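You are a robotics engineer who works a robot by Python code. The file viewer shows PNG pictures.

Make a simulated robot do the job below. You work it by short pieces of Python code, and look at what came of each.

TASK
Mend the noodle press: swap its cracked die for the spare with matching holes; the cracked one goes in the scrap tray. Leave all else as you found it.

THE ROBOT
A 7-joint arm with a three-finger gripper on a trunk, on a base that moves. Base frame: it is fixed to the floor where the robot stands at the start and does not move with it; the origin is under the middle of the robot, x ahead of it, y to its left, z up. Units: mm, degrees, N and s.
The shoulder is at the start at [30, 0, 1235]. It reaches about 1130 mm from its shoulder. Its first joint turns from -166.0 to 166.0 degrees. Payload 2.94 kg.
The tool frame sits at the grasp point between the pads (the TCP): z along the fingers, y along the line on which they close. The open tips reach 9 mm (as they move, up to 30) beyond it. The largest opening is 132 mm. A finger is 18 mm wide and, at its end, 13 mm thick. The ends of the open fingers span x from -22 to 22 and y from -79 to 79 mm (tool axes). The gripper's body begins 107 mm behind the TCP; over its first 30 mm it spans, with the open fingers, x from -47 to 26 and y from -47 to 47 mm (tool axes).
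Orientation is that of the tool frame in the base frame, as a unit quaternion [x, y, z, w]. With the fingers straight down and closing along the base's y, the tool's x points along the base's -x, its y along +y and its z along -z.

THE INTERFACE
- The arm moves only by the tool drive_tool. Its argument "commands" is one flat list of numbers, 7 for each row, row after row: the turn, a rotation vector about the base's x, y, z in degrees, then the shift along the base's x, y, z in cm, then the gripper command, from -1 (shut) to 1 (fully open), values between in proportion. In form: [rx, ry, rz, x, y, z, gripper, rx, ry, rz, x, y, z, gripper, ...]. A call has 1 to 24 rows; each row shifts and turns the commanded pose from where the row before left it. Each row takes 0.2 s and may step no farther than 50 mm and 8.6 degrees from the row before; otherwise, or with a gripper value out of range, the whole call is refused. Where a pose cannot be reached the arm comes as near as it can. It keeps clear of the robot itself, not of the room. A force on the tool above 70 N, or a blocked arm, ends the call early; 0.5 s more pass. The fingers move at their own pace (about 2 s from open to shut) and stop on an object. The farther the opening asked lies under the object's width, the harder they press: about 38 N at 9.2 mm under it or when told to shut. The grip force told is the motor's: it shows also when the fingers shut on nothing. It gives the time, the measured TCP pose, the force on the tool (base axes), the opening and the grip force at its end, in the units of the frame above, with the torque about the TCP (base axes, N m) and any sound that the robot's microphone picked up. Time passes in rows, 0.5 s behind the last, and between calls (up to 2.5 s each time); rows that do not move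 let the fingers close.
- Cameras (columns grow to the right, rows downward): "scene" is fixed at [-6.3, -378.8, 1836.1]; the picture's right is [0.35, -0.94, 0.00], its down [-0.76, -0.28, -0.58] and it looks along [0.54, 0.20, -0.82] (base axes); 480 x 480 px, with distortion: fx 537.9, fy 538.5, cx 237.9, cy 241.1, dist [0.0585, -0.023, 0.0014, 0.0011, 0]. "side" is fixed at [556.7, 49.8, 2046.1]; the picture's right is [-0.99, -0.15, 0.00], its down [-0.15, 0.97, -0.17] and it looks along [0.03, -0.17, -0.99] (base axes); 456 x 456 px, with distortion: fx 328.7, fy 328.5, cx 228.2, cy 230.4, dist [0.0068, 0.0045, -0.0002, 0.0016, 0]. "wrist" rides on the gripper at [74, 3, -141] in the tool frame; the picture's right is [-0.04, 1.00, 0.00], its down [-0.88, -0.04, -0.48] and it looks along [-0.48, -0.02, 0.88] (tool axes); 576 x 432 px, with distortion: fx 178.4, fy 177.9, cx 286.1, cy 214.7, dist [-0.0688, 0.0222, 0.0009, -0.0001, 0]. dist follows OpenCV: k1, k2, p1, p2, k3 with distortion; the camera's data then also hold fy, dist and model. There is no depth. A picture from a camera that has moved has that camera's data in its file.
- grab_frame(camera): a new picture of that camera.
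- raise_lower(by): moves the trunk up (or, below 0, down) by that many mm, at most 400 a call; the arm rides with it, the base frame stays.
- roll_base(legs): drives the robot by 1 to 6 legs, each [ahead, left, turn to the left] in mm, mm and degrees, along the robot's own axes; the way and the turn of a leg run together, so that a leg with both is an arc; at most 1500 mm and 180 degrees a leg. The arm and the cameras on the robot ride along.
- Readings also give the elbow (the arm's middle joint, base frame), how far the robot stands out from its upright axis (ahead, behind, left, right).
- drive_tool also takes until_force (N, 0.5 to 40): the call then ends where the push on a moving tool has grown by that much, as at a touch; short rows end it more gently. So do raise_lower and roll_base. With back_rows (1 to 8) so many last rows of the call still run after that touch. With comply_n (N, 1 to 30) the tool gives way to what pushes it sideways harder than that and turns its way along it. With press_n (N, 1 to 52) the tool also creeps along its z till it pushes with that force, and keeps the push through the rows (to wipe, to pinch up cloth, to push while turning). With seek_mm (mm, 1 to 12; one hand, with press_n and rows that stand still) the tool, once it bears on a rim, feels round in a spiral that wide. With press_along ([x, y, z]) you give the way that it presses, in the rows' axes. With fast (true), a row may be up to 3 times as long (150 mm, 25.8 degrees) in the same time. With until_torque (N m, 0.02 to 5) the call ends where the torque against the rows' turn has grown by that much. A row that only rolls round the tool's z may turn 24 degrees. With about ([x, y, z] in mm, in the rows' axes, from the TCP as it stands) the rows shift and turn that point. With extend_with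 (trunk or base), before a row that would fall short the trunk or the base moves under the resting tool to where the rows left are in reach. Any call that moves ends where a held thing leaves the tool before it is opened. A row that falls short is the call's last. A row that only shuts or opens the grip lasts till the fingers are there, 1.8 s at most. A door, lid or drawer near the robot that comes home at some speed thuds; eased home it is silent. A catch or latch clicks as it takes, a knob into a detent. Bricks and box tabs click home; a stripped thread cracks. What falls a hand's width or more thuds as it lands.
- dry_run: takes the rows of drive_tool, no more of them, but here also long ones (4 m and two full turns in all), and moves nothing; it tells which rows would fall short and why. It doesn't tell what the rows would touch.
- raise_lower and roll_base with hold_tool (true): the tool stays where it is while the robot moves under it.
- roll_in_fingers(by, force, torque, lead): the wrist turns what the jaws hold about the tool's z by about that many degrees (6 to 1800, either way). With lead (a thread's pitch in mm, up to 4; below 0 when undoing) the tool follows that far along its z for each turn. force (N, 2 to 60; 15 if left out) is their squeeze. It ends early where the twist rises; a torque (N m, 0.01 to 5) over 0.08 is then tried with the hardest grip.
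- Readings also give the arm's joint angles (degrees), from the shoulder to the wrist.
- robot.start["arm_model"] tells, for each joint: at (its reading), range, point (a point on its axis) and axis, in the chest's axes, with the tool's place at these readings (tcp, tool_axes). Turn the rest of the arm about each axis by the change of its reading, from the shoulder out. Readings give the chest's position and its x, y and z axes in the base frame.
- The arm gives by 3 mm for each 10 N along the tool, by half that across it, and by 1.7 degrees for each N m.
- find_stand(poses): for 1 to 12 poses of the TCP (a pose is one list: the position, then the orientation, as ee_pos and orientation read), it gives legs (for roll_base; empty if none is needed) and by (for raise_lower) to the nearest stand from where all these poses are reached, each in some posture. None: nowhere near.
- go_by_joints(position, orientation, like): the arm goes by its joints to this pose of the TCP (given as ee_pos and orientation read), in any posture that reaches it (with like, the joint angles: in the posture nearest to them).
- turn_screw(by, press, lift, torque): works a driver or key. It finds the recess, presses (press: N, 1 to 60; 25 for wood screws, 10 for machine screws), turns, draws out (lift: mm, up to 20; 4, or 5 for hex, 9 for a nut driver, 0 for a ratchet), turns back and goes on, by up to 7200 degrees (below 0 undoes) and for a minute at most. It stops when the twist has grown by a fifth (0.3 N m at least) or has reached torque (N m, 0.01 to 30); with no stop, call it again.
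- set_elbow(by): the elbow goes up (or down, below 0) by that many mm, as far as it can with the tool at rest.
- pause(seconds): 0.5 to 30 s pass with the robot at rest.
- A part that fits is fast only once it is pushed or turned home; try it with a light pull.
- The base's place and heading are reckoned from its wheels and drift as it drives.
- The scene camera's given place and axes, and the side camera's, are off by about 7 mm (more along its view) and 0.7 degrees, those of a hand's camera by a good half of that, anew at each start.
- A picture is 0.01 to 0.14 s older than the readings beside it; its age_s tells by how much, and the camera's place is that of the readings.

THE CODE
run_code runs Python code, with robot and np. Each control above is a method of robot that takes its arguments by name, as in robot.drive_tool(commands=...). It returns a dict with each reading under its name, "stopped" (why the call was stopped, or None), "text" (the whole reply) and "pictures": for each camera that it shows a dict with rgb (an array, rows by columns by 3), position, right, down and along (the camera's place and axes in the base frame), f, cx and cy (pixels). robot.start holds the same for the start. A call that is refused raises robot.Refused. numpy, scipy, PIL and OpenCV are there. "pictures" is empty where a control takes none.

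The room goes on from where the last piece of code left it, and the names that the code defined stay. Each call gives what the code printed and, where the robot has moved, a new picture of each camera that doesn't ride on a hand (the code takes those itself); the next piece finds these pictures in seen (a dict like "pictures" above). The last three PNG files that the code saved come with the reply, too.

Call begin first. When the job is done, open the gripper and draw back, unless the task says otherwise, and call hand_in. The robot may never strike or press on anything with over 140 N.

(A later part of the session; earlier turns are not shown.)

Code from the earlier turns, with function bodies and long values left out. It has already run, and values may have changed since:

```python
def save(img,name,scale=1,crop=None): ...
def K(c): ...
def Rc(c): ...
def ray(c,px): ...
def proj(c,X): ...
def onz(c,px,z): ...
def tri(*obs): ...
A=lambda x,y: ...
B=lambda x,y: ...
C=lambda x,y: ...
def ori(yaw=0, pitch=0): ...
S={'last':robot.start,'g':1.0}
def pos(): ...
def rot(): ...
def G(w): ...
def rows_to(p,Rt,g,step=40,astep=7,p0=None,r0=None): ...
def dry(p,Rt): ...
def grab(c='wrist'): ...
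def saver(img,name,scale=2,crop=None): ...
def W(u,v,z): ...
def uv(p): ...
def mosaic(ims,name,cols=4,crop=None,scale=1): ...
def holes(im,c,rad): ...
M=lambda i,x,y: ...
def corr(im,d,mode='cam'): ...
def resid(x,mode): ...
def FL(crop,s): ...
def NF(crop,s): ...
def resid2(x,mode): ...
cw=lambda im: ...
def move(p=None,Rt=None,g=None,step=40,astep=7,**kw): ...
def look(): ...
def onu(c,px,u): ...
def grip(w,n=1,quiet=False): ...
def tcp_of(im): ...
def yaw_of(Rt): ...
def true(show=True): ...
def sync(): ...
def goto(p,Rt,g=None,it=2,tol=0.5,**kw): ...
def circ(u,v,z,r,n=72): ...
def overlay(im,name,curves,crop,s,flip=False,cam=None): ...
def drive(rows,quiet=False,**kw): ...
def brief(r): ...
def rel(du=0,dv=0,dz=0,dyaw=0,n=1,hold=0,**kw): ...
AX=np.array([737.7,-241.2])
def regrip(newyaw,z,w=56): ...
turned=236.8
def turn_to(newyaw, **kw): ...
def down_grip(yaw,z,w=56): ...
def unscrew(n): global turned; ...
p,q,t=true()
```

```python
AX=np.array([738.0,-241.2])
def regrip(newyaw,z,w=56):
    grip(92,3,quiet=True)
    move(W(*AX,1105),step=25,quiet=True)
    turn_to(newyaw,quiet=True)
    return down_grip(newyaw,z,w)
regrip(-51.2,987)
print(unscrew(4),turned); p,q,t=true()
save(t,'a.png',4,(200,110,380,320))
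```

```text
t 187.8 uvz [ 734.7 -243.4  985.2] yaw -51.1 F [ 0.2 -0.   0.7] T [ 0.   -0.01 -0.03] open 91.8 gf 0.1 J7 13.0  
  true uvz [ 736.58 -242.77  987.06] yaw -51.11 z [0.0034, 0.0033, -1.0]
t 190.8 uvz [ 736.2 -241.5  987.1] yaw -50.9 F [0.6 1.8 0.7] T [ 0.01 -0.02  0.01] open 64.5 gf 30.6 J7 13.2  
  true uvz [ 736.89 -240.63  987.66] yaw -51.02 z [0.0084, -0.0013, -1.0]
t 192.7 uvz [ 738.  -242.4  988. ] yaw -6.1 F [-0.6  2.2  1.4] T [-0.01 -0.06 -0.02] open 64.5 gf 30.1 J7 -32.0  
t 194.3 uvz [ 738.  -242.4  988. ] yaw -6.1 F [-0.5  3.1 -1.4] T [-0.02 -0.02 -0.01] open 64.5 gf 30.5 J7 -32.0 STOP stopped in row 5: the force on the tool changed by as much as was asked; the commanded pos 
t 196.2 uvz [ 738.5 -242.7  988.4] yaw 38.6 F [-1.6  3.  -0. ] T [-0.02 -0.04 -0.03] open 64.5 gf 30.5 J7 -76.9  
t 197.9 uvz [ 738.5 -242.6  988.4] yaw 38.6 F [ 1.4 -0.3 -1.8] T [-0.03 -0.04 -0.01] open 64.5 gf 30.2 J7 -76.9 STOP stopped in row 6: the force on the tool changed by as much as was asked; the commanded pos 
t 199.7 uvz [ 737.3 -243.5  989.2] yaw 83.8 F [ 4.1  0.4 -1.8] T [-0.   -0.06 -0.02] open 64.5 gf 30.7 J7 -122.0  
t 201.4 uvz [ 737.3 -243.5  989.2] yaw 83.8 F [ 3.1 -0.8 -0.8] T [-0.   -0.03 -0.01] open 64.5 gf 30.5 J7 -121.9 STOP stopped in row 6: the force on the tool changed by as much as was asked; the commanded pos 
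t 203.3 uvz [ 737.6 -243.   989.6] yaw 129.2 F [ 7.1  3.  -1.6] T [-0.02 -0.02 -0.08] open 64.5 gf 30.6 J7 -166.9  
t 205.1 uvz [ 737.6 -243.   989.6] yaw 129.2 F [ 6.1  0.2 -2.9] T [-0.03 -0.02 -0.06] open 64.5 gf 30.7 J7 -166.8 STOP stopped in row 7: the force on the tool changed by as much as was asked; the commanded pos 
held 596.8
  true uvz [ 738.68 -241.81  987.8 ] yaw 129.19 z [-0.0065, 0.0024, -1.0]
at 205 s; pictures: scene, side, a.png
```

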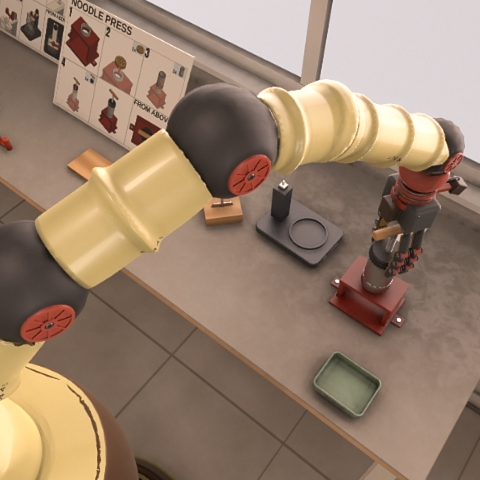

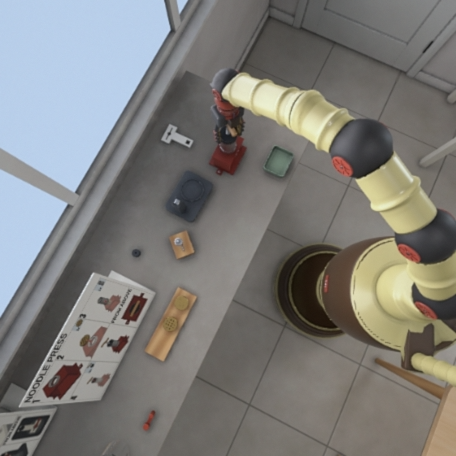

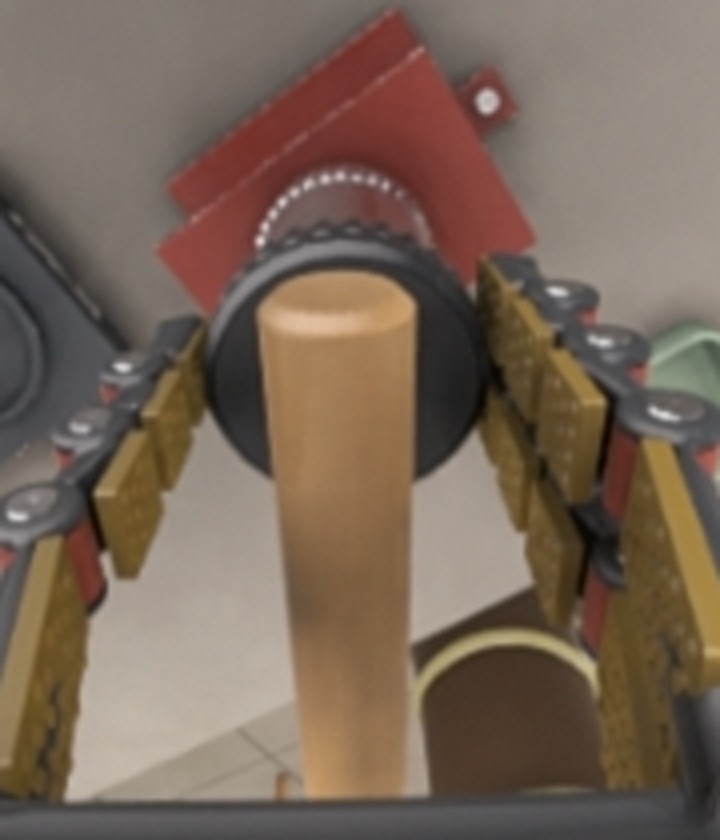

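```python
AX=np.array([737.9,-241.3])
regrip(-51.0,989)
res=unscrew(4); print(res,turned); p,q,t=true()
save(t,'a.png',4,(200,110,380,320))
```

```text
t 214.7 uvz [ 737.6 -242.   989.1] yaw -51.2 F [-0.2  0.  -0.6] T [ 0.01 -0.02  0.  ] open 92.1 gf 0.0 J7 13.4  
  true uvz [ 737.56 -242.12  989.06] yaw -51.25 z [-0.0009, 0.002, -1.0]
t 217.7 uvz [ 737.8 -242.1  989.3] yaw -51.3 F [1.5 0.5 0.2] T [ 0.02 -0.06 -0.01] open 64.9 gf 30.5 J7 13.4  
  true uvz [ 737.73 -242.23  989.34] yaw -51.26 z [-0.0018, 0.0035, -1.0]
t 219.6 uvz [ 737.  -242.7  989.9] yaw -6.0 F [0.9 1.4 0.1] T [ 0.17 -0.19 -0.03] open 64.9 gf 30.5 J7 -31.8  
t 221.4 uvz [ 737.  -242.7  989.9] yaw -6.0 F [4.1 1.4 1.1] T [ 0.02 -0.    0.02] open 64.9 gf 30.5 J7 -31.9 STOP stopped in row 6: the force on the tool changed by as much as was asked; the commanded pos 
t 223.2 uvz [ 737.  -242.6  990.3] yaw 38.9 F [ 1.5  3.5 -1.3] T [ 0.22  0.16 -0.01] open 64.9 gf 30.7 J7 -76.7  
t 225.0 uvz [ 737.  -242.6  990.3] yaw 38.9 F [3.2 4.1 0.2] T [ 0.    0.   -0.02] open 64.9 gf 29.7 J7 -76.7 STOP stopped in row 6: the force on the tool changed by as much as was asked; the commanded pos 
t 226.8 uvz [ 738.4 -243.6  991. ] yaw 83.8 F [-0.9  1.2 -1.1] T [ 0.09  0.11 -0.01] open 64.9 gf 30.4 J7 -121.8  
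t 228.4 uvz [ 735.6 -244.3  996.4] yaw 83.7 F [-0.4  1.2 -3.9] T [ 0.01 -0.02 -0.02] open 64.9 gf 30.3 J7 -121.8  
free 731.8
  true uvz [ 736.52 -243.22  997.43] yaw 83.81 z [0.0027, 0.005, -1.0]
at 229 s; pictures: scene, side, a.png
```

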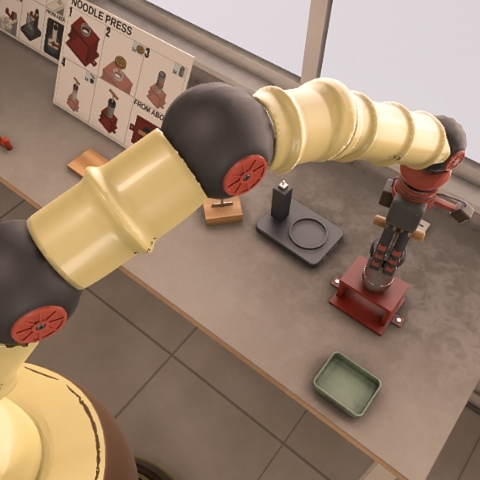

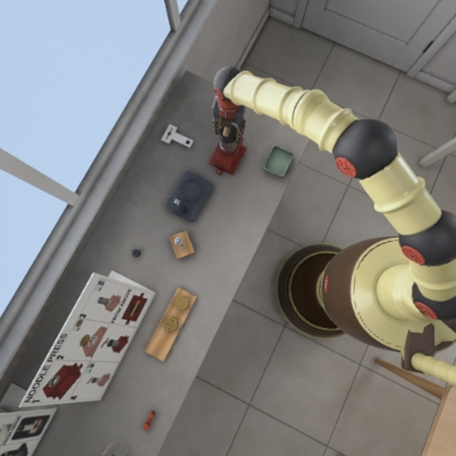

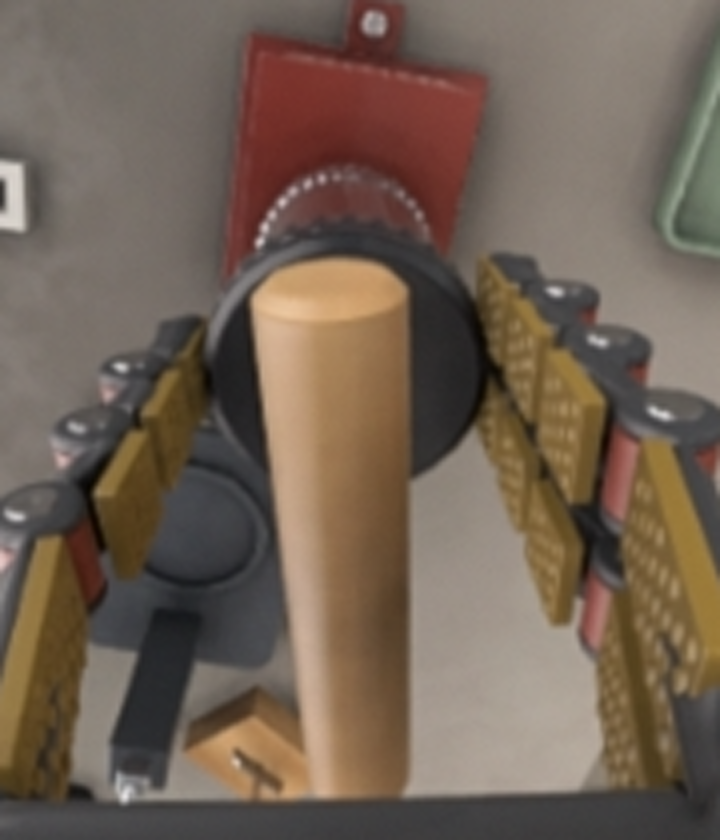

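```python
r=rel(du=1.0,dv=1.3,dz=1,hold=2)
r=rel(dz=25,n=12,until_force=5)
r=rel(dz=45,n=5,hold=3)
p,q,t=true(); held0=t
save(t,'a.png',4,(200,110,380,320))
im=grab('scene'); save(im,'b.png',6,(310,190,450,350))
```

```text
t 229.3 uvz [ 738.3 -243.  1000.5] yaw 83.7 F [-0.5  0.4 -4.6] T [0.   0.   0.03] open 64.9 gf 30.9 J7 -121.7  
t 232.1 uvz [ 738.9 -241.9 1025.2] yaw 83.7 F [ 0.1  0.4 -4.3] T [ 0.01  0.01 -0.02] open 64.9 gf 30.5 J7 -121.6  
t 233.8 uvz [ 737.5 -242.6 1070.1] yaw 83.7 F [ 0.2 -0.  -4.2] T [-0.03  0.01 -0.05] open 64.9 gf 30.7 J7 -121.7  
  true uvz [ 737.86 -242.13 1070.21] yaw 83.74 z [0.0052, 0.0024, -1.0]
at 234 s; pictures: scene, side, a.png, b.png
```

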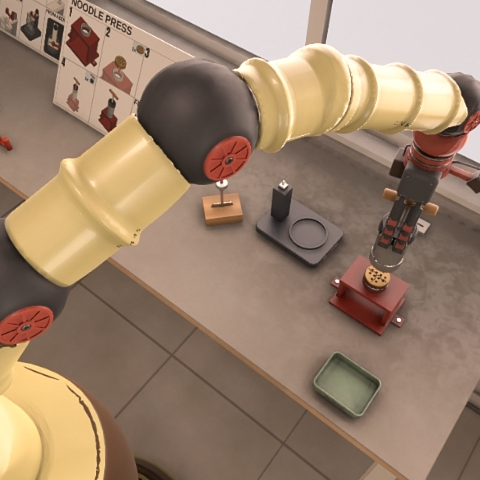

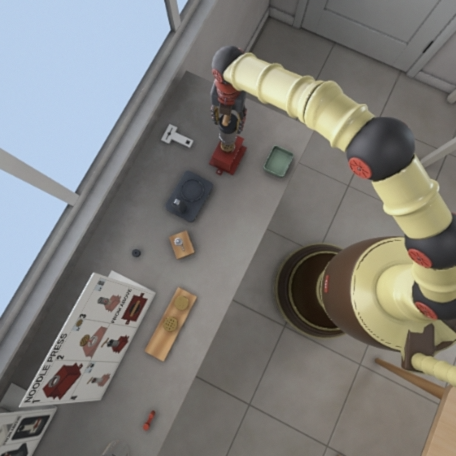

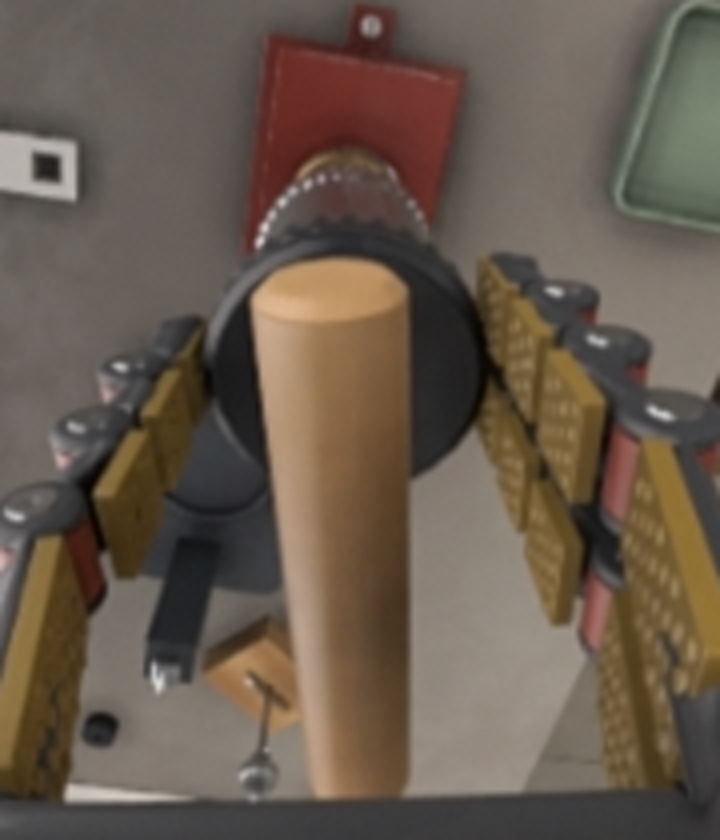

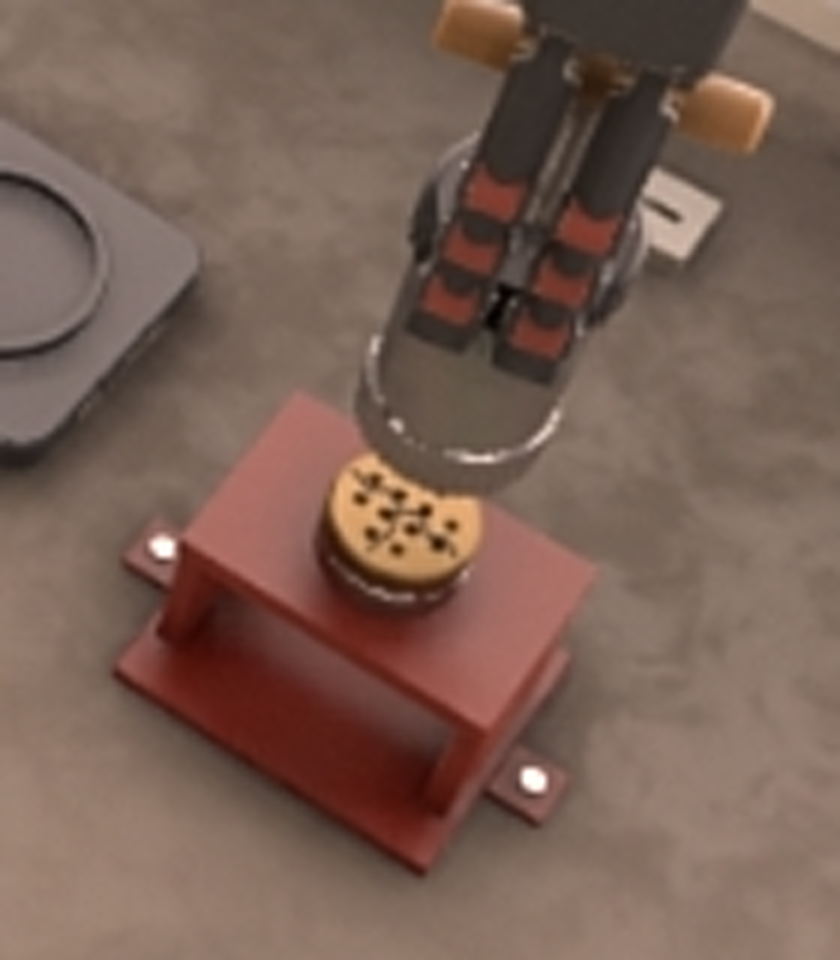

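```python
PARK=np.array([585.,0.])
r=move(W(640,-200,1070),ori(83.7),step=25)
r=move(W(*PARK,1040),step=30)
im=goto(W(*PARK,915),ori(83.7),step=20,it=1)
r=rel(dz=-25,n=17,until_force=5)
p,q,t=true(); S['last']=robot.pause(seconds=0.7); brief(S['last'])
```

```text
t 235.9 uvz [ 636.4 -202.4 1072.2] yaw 83.7 F [-0.  -0.2 -5.2] T [0.03 0.01 0.01] open 64.9 gf 30.7 J7 -121.4  
t 238.4 uvz [ 587.6   -4.3 1038. ] yaw 83.8 F [ 0.4 -0.5 -5.3] T [-0.01  0.01  0.02] open 64.9 gf 30.7 J7 -103.1  
t 241.0 uvz [585.3  -2.8 914.9] yaw 83.8 F [ 0.2 -0.4 -4.8] T [ 0.04 -0.02 -0.02] open 64.9 gf 30.3 J7 -103.7  
  true uvz [585.55  -0.58 913.96] yaw 83.78 z [-0.0005, 0.0049, -1.0]
t 244.4 uvz [584.6  -1.3 898.6] yaw 83.8 F [-0.3  0.2 -3.8] T [-0.07  0.06  0.02] open 64.9 gf 30.5 J7 -103.4 STOP stopped in row 15: the force on the tool changed by as much as was asked; the commanded po 
  true uvz [584.85   0.67 899.5 ] yaw 83.74 z [-0.0008, 0.0026, -1.0]
t 245.1 uvz [584.7  -1.2 898.6] yaw 83.8 F [ 0.1 -0.3 -3.7] T [-0.03  0.01  0.01] open 64.9 gf 30.5 J7 -103.5
at 245 s; pictures: scene, side
```

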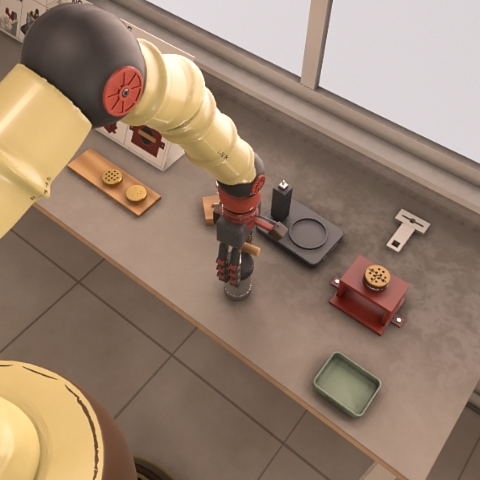

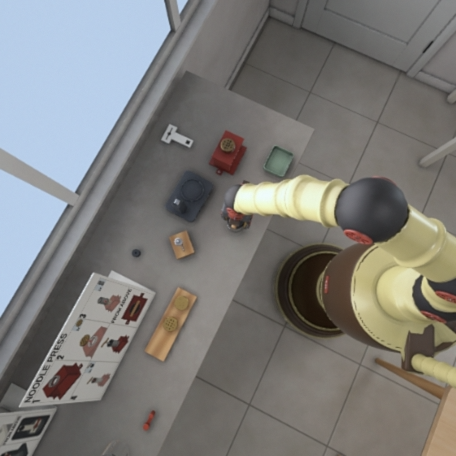

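```python
r=rel(dz=-1.2,hold=3)
pk,qk,tk=true()
grip(72,2); grip(95,2)
r=rel(dz=140,n=7)
p,q,t=true(); save(t,'a.png',3,(200,80,380,290))
r=move(W(680,-241,1040),step=30,quiet=True); turn_to(-18,quiet=True); grip(110,1,quiet=True)
d1=goto(W(*AX,935),ori(-18),step=20,it=0)
save(d1,'b.png',8,(230,120,350,240))
```

```text
t 246.0 uvz [584.6  -1.2 898.6] yaw 83.8 F [ 0.1  0.3 -1.3] T [-0.04 -0.03  0.01] open 64.9 gf 30.6 J7 -103.4  
  true uvz [584.88   0.78 899.51] yaw 83.74 z [0.0003, 0.003, -1.0]
t 247.4 uvz [585.3  -0.6 898.5] yaw 83.8 F [ 0.1  0.5 -0.1] T [0.02 0.01 0.02] open 72.5 gf 0.1 J7 -103.5  
t 248.8 uvz [582.9  -0.4 898. ] yaw 83.8 F [-0.1  0.1 -0.1] T [-0.01  0.02 -0.02] open 95.2 gf 0.0 J7 -103.5  
t 250.7 uvz [ 584.2   -2.4 1036.2] yaw 83.8 F [-0.2  0.  -0.7] T [ 0.01  0.   -0.04] open 95.2 gf 0.1 J7 -103.4  
  true uvz [ 583.82    0.03 1035.97] yaw 83.85 z [-0.0035, 0.0032, -1.0]
t 258.2 uvz [ 737.4 -240.7  934.1] yaw -18.1 F [0.5 0.1 0.7] T [-0.01  0.01  0.  ] open 110.4 gf 0.1 J7 -19.3  
  true uvz [ 739.45 -239.3   934.68] yaw -18.12 z [-0.0056, 0.002, -1.0]
at 258 s; pictures: scene, side, a.png, b.png
```

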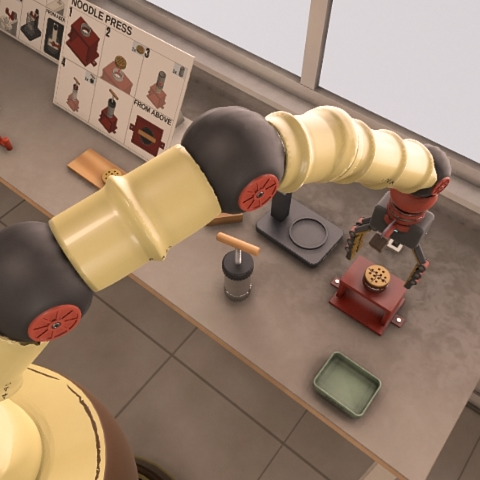

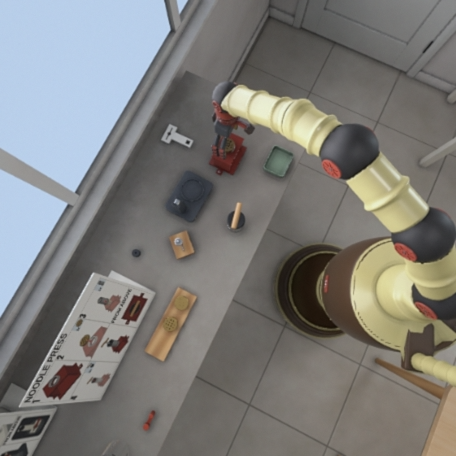

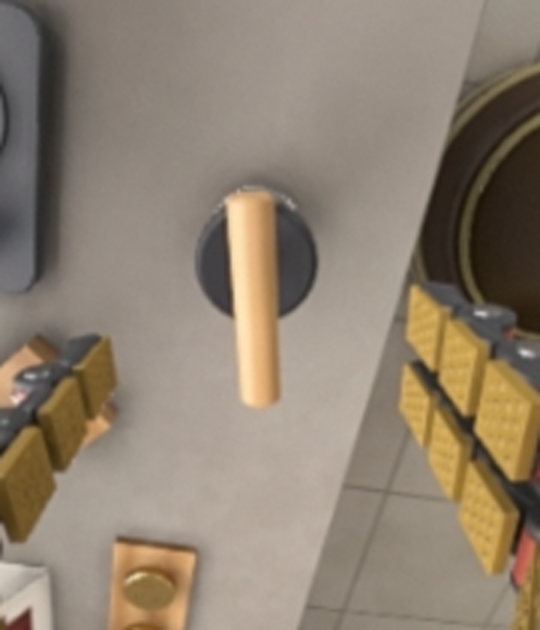

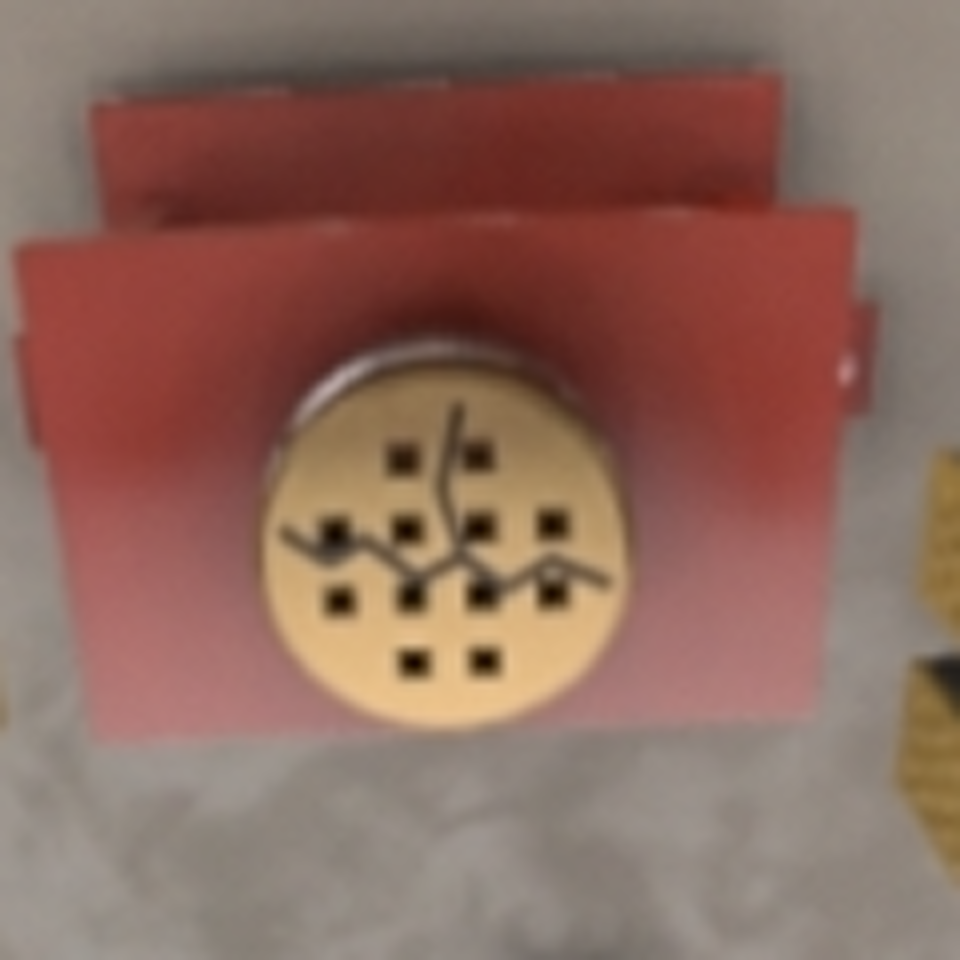

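```python
r=move(W(700,-241,960),ori(-18,20),quiet=True)
dry(W(725,-241,920),ori(-18,72))
r=move(W(715,-241,945),ori(-18,72),quiet=True)
r=move(W(725,-241,920),step=10)
d2=look(); saver(d2,'a.png',8,(220,100,360,210))
print(S['last']['joint angles'])
```

```text
every row is in reach
t 262.4 uvz [ 725.3 -240.4  917.6] yaw -17.9 F [ 0.2 -0.8  0.1] T [0.03 0.02 0.02] open 110.4 gf 0.1 J7 -161.5  
[47.8, 16.9, 87.6, 47.1, 140.6, 48.2, -161.5]
at 263 s; pictures: scene, side, a.png
```

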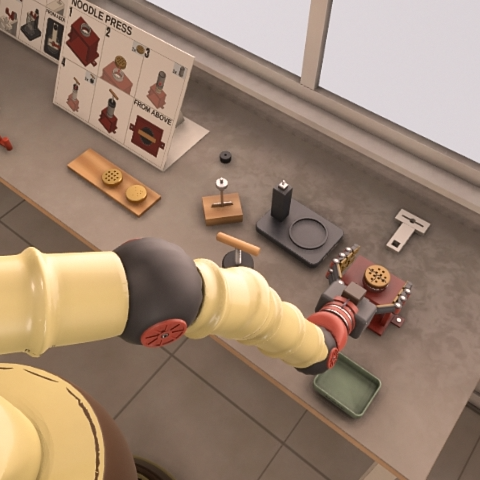

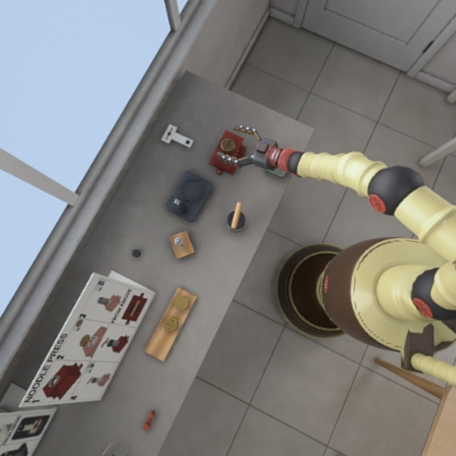

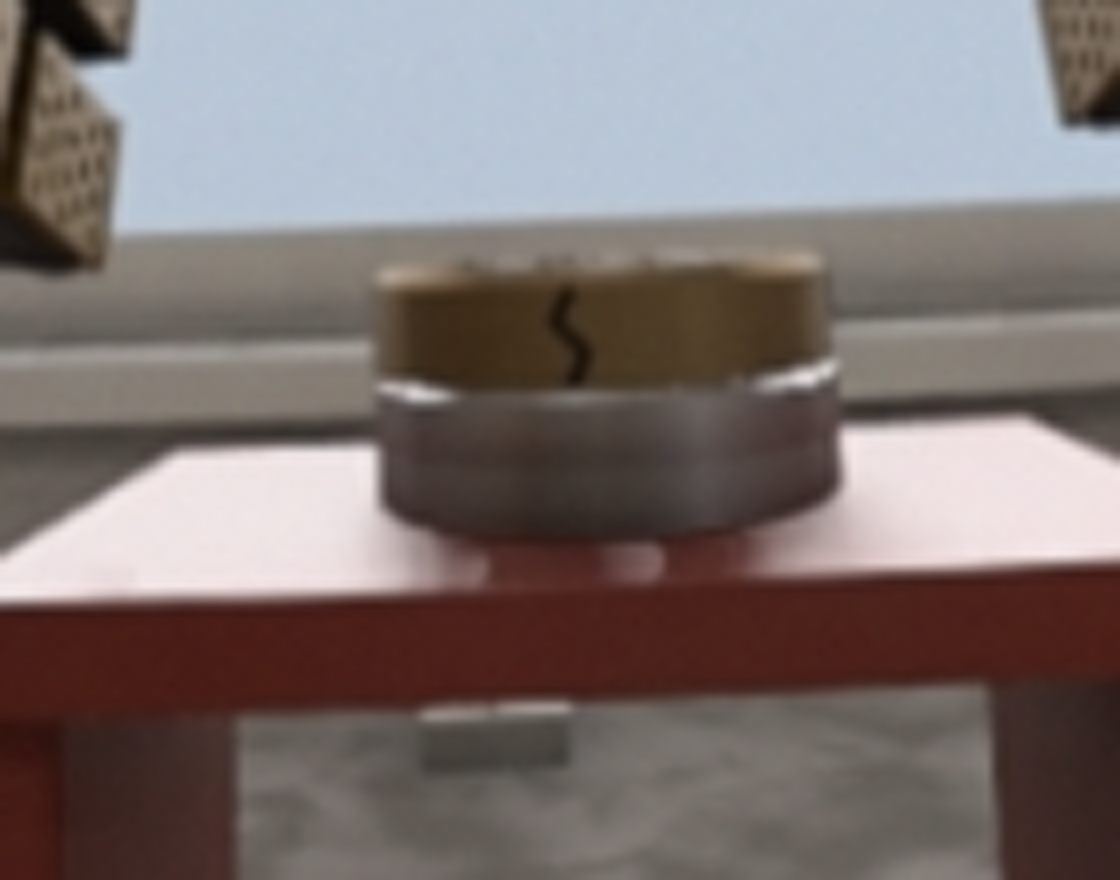

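```python
fd=FL((220,100,360,210),8); c=cw(d2)
for k,v in dict(dtl=(377,272),dtr=(827,255),dl=(377,330),dr=(830,310),rtl=(377,388),rtr=(838,366),rbl=(381,505),rbr=(843,485)).items(): print(k,onu(c,fd(*v),738.5))
for k,v,u in [('die top',(600,266),712.5),('ring top',(605,393),712),('ring bot',(612,539),712),('plate edge',(610,587),699)]: print(k,onu(c,fd(*v),u))
# die centre from the top view
fe=NF((230,120,350,240),8)
hp=[(403,459),(477,456),(335,531),(407,529),(480,527),(552,524),(340,600),(411,597),(482,595),(553,593),(414,663),(485,660)]
for z in (884,886,888):
    X=np.array([uv(onz(cw(d1),fe(*h),z)) for h in hp]); print(z,X.mean(0),np.linalg.norm(X[2]-X[5])/3,np.linalg.norm(X[0]-X[10])/3, (X[5]-X[2]))
```

```text
dtl [ 738.5  -215.95  889.49]
dtr [ 738.5  -268.51  889.4 ]
dl [ 738.5  -215.84  882.87]
dr [ 738.5  -268.46  883.07]
rtl [ 738.5  -215.73  876.31]
rtr [ 738.5  -268.98  876.65]
rbl [ 738.5  -215.94  863.26]
rbr [ 738.5  -268.72  863.28]
die top [ 712.5  -241.35  890.06]
ring top [ 712.   -241.34  877.89]
ring bot [ 712.   -241.46  864.18]
plate edge [ 699.   -240.84  862.93]
884 [ 740.83 -239.93  884.  ] 10.129278143077126 10.257516961494913 [ 0.28 30.39  0.  ]
886 [ 740.08 -239.89  886.  ] 10.023033665781286 10.14992740649067 [ 0.28 30.07  0.  ]
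888 [ 739.33 -239.85  888.  ] 9.916789188485474 10.042337851486542 [ 0.28 29.75  0.  ]
at 263 s; pictures: none, as the robot has not moved
```

```python
r=move(W(712,-241,960),step=15,quiet=True)
r=move(W(720,-241,975),ori(-18,30),quiet=True)
r=move(W(*AX,950),ori(-18,0),quiet=True,g=G(70))
print(S['last']['joint angles'])
im=goto(W(*AX,925),ori(-18),step=10,it=1)
im=goto(W(*AX,910.5),ori(-18),step=5,it=1)
overlay(im,'a.png',[circ(*AX,889.5,26)],(230,130,350,250),8)
pre=im
```

```text
[37.6, 60.0, -4.7, 73.9, -0.1, 50.8, -19.7]
t 271.0 uvz [ 737.7 -244.3  925.1] yaw -17.8 F [-0.2 -0.3 -0.5] T [-0.01  0.04 -0.02] open 70.4 gf 0.2 J7 -19.9  
  true uvz [ 737.6  -242.79  925.28] yaw -17.80 z [-0.0016, -0.0007, -1.0]
t 272.6 uvz [ 736.  -243.8  910. ] yaw -17.8 F [ 0.6 -0.4  0.6] T [ 0.    0.   -0.01] open 70.4 gf 0.0 J7 -19.9  
  true uvz [ 737.11 -241.73  910.35] yaw -17.86 z [-0.002, 0.0001, -1.0]
at 273 s; pictures: scene, side, a.png
```

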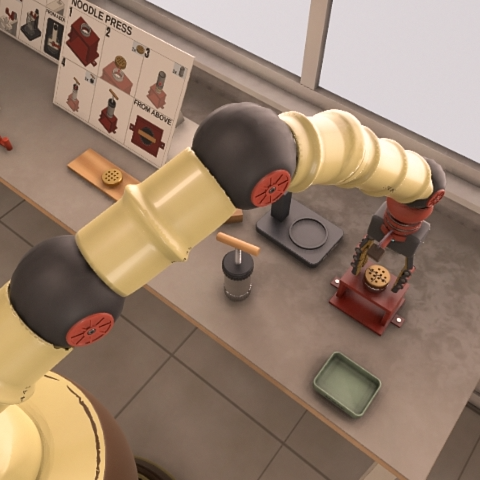

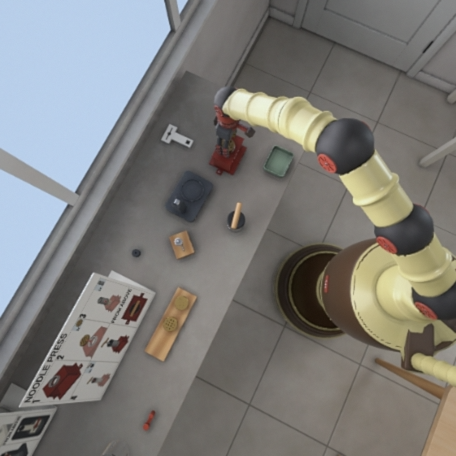

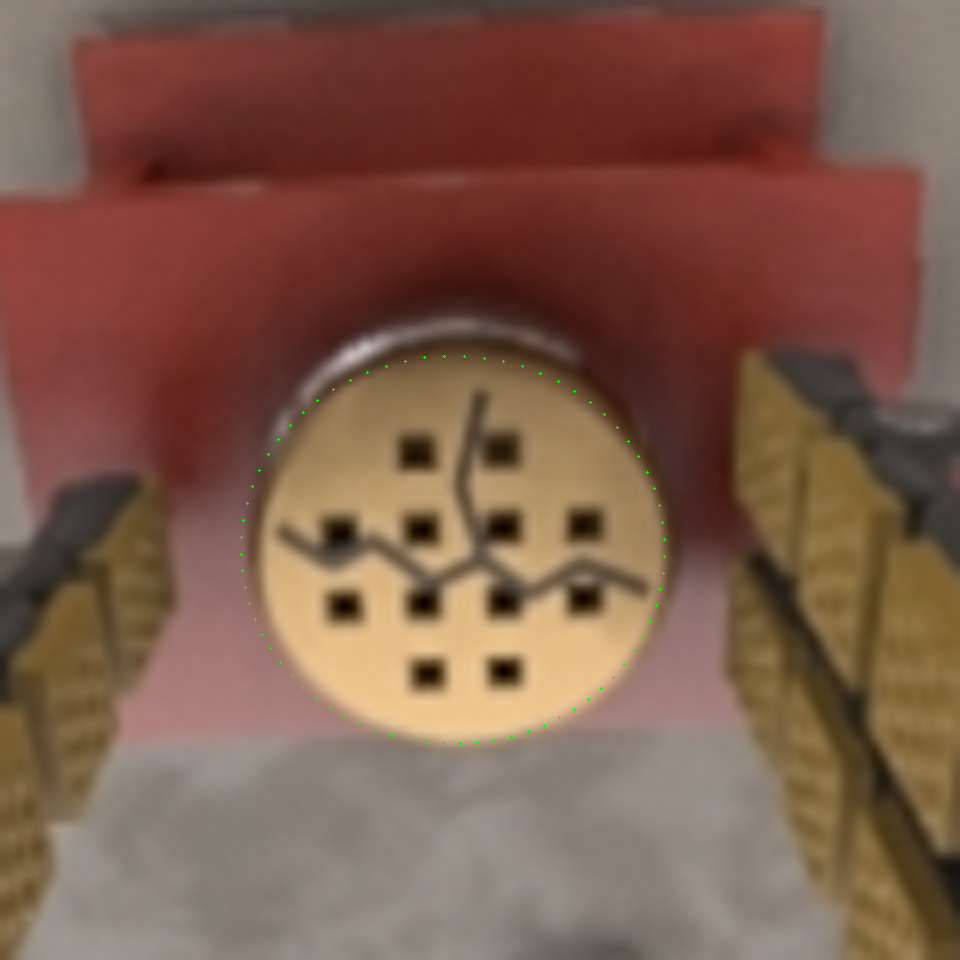

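```python
rel(du=0.6,dv=1.2,hold=1)
grip(57,2); grip(45,4)
pS,qS,tS=true(); cpS=S['cp'].copy()
save(tS,'a.png',8,(230,130,350,250))
r=rel(dz=12,n=12,until_force=8)
p,q,t=true()
```

```text
t 273.1 uvz [ 737.1 -241.5  910.3] yaw -17.8 F [0.7 1.1 0.2] T [ 0.01  0.01 -0.02] open 70.4 gf 0.1 J7 -19.7  
t 274.7 uvz [ 736.7 -241.8  909.9] yaw -18.4 F [ 0.1 -0.   0. ] T [-0.01 -0.01  0.02] open 57.4 gf 0.1 J7 -19.2  
t 276.5 uvz [ 736.8 -241.3  909.9] yaw -18.4 F [ 0.1 -0.2  0.4] T [-0.01 -0.06 -0.02] open 51.0 gf 22.1 J7 -18.9  
  true uvz [ 737.83 -240.09  911.59] yaw -18.31 z [-0.0005, -0.007, -1.0]
t 279.2 uvz [ 736.4 -241.2  923. ] yaw -18.4 F [-0.1 -0.8 -2.1] T [-0.01 -0.01  0.  ] open 51.0 gf 21.6 J7 -18.9  
  true uvz [ 737.38 -240.18  922.9 ] yaw -18.30 z [-0.0016, -0.0049, -1.0]
at 279 s; pictures: scene, side, a.png
```

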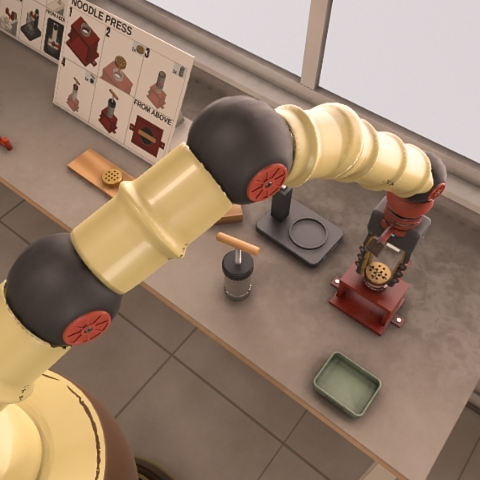

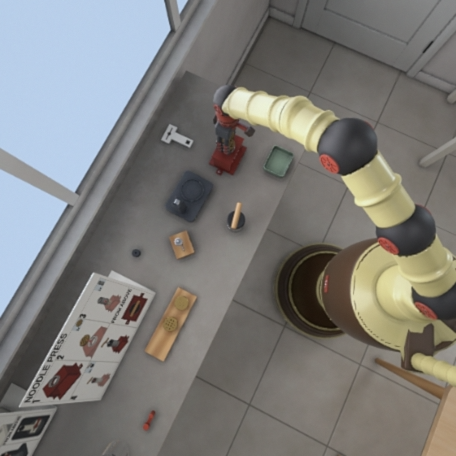

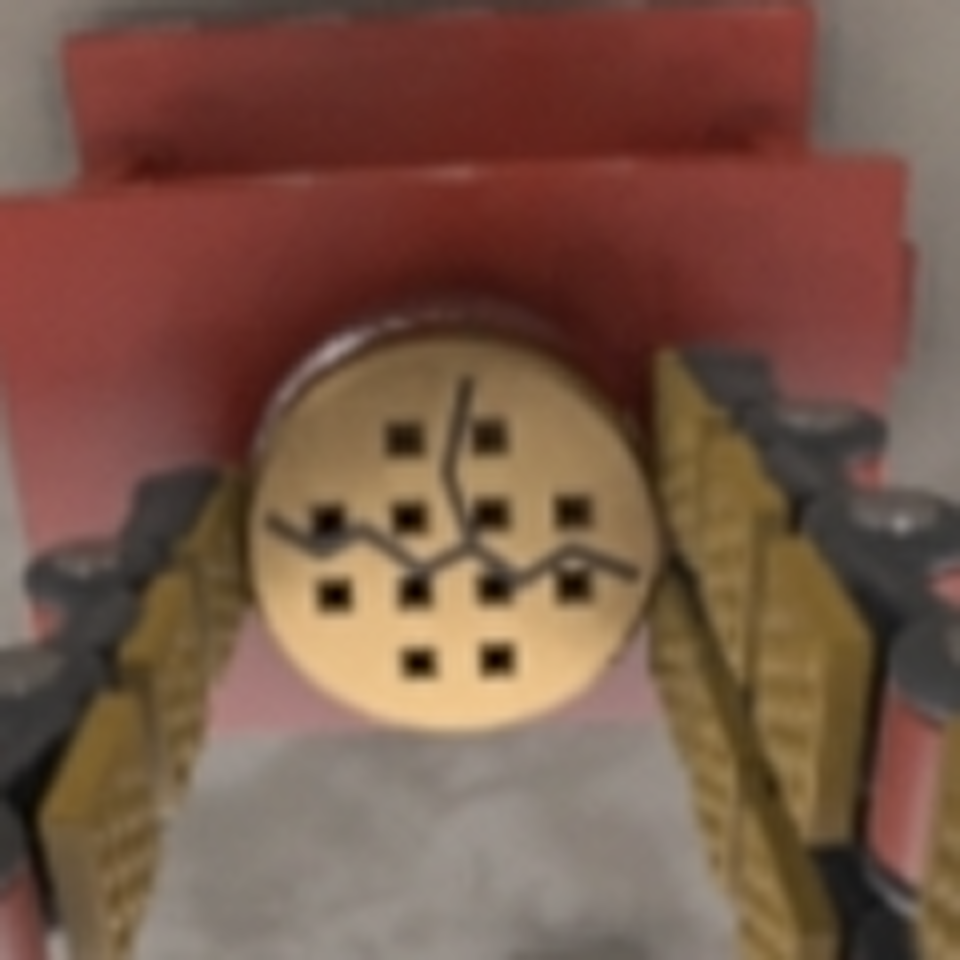

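```python
rel(dz=35,n=3,quiet=True)
r=move(W(680,-241,960),step=20)
e1=look(); saver(e1,'a.png',6,(210,140,370,300))
r=move(W(546,-305,940),step=25)
r=move(W(546,-305,880),step=20)
e2=look(); save(e2,'b.png',5,(190,90,390,270))
print(S['last']['joint angles'])
```

```text
t 281.3 uvz [ 676.1 -244.3  961.2] yaw -18.4 F [ 0.3 -0.4 -2. ] T [ 0.07 -0.01 -0.01] open 51.0 gf 21.6 J7 -20.8  
t 283.4 uvz [ 546.4 -306.9  941.3] yaw -18.2 F [-0.3 -0.1 -1.7] T [-0.02 -0.02  0.02] open 51.0 gf 21.5 J7 -31.2  
t 284.5 uvz [ 545.3 -306.8  880.4] yaw -18.2 F [-1.  -0.8 -1.8] T [-0.03 -0.02 -0.03] open 51.0 gf 21.6 J7 -31.1  
[49.5, 45.2, 8.0, 97.8, 0.0, 28.7, -31.1]
at 285 s; pictures: scene, side, a.png, b.png
```

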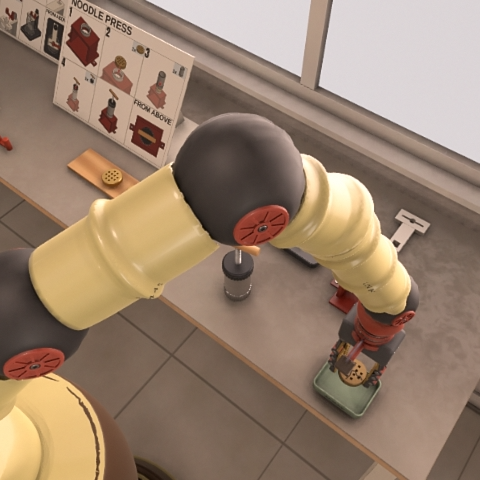

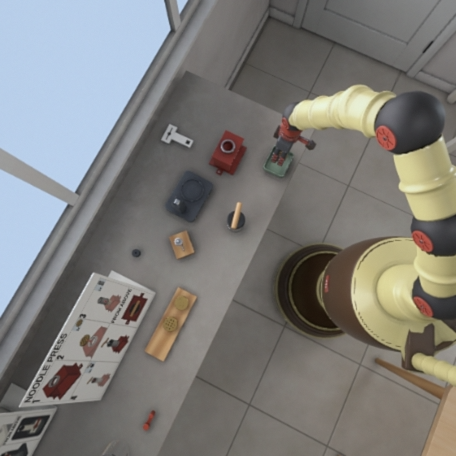

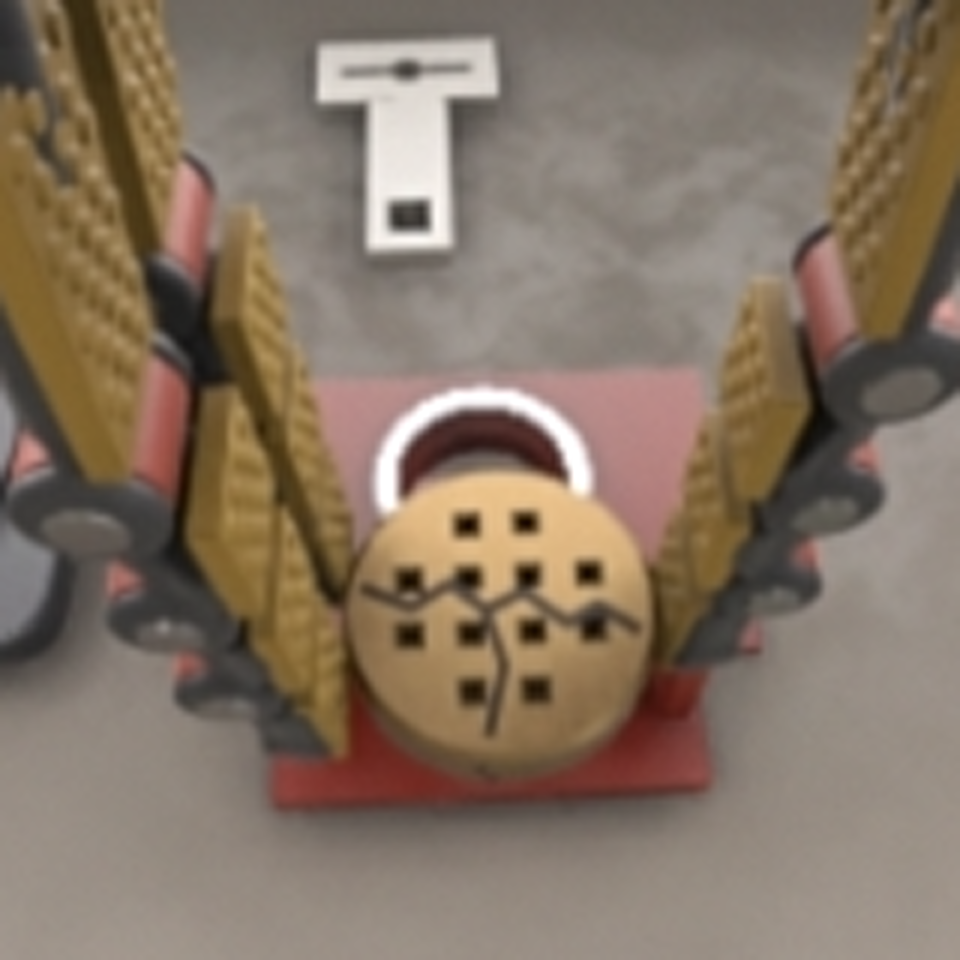

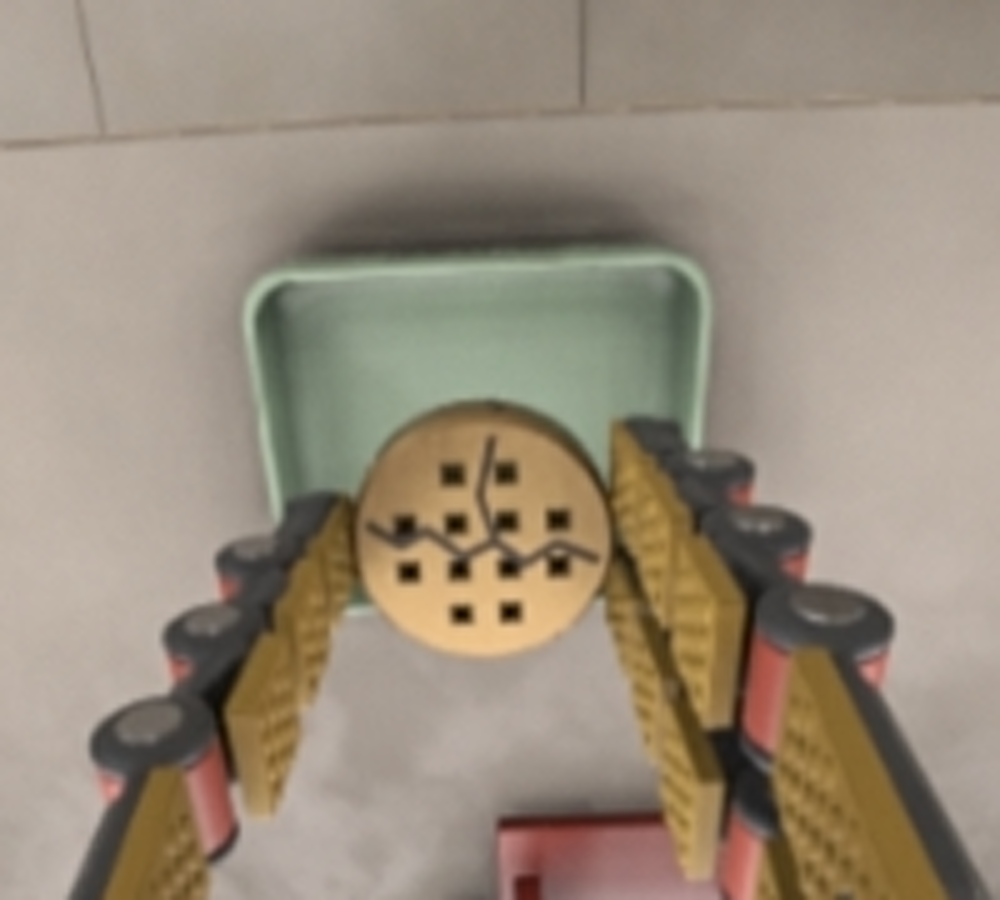

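```python
ff=NF((190,90,390,270),5)
for k,v in dict(l=(250,330),r=(708,300),n=(480,255),f=(350,608)).items(): print(k,uv(onz(cw(e2),ff(*v),802)))
r=move(W(545,-305,835),step=12)
r=rel(dz=-24,n=16,until_force=3)
p,q,t=true(); save(t,'a.png',5,(190,90,390,270))
```

```text
l [ 512.21 -357.88  802.  ]
r [ 510.18 -248.88  802.  ]
n [ 498.04 -302.11  802.  ]
f [ 588.44 -342.45  802.  ]
t 286.1 uvz [ 544.2 -306.5  834.5] yaw -18.2 F [-0.4  0.8 -2.2] T [-0.01  0.02  0.01] open 51.0 gf 21.5 J7 -31.2  
t 289.2 uvz [ 545.8 -305.3  819.8] yaw -18.2 F [-1.1  0.4 -1.3] T [-0.08  0.01 -0.01] open 51.0 gf 21.6 J7 -31.0 STOP stopped in row 13: the force on the tool changed by as much as was asked; the commanded po 
  true uvz [ 545.5  -304.58  820.25] yaw -18.43 z [0.0005, -0.0026, -1.0]
at 289 s; pictures: scene, side, a.png
```

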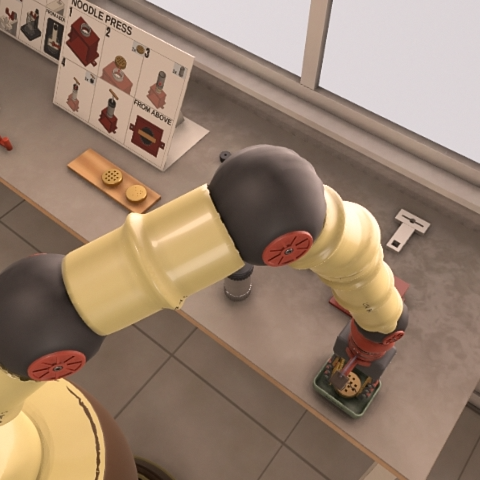

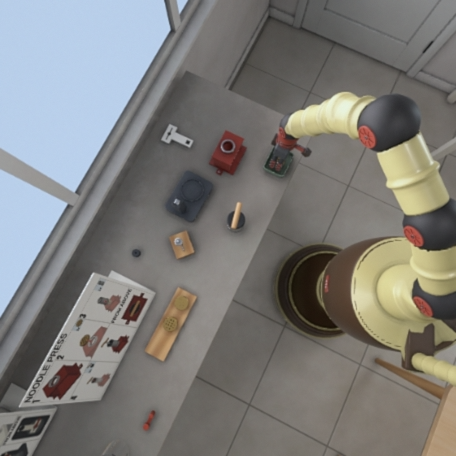

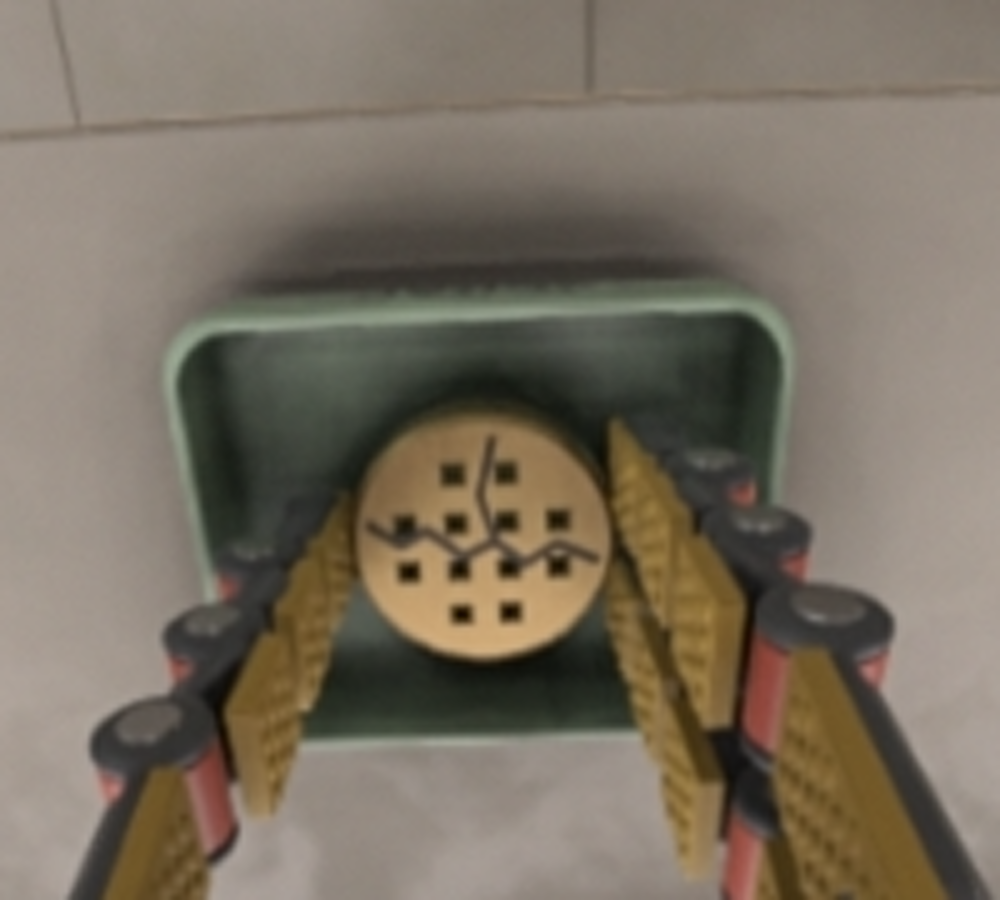

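```python
rel(dz=-0.5,hold=1,quiet=True)
grip(61,3)
rel(dz=60,n=5,quiet=True)
t=look(); save(t,'a.png',4,(190,90,390,270))
r=move(W(546,-305,960),step=25,quiet=True,g=G(72))
s1=goto(W(*AX,935),ori(-18),step=25,it=1)
overlay(s1,'b.png',[circ(*AX,877,26.5)],(230,120,350,240),8)
```

```text
t 291.2 uvz [ 545.7 -306.1  818.9] yaw -18.3 F [-0.2 -0.1 -0.1] T [-0.02  0.05 -0.03] open 60.4 gf 0.0 J7 -31.1  
t 297.2 uvz [ 737.6 -243.1  934.7] yaw -17.8 F [-0.3  0.1 -0.2] T [0.   0.   0.02] open 71.2 gf 0.0 J7 -20.2  
  true uvz [ 737.54 -241.88  933.46] yaw -17.83 z [-0.0058, 0.0063, -1.0]
at 297 s; pictures: scene, side, a.png, b.png
```

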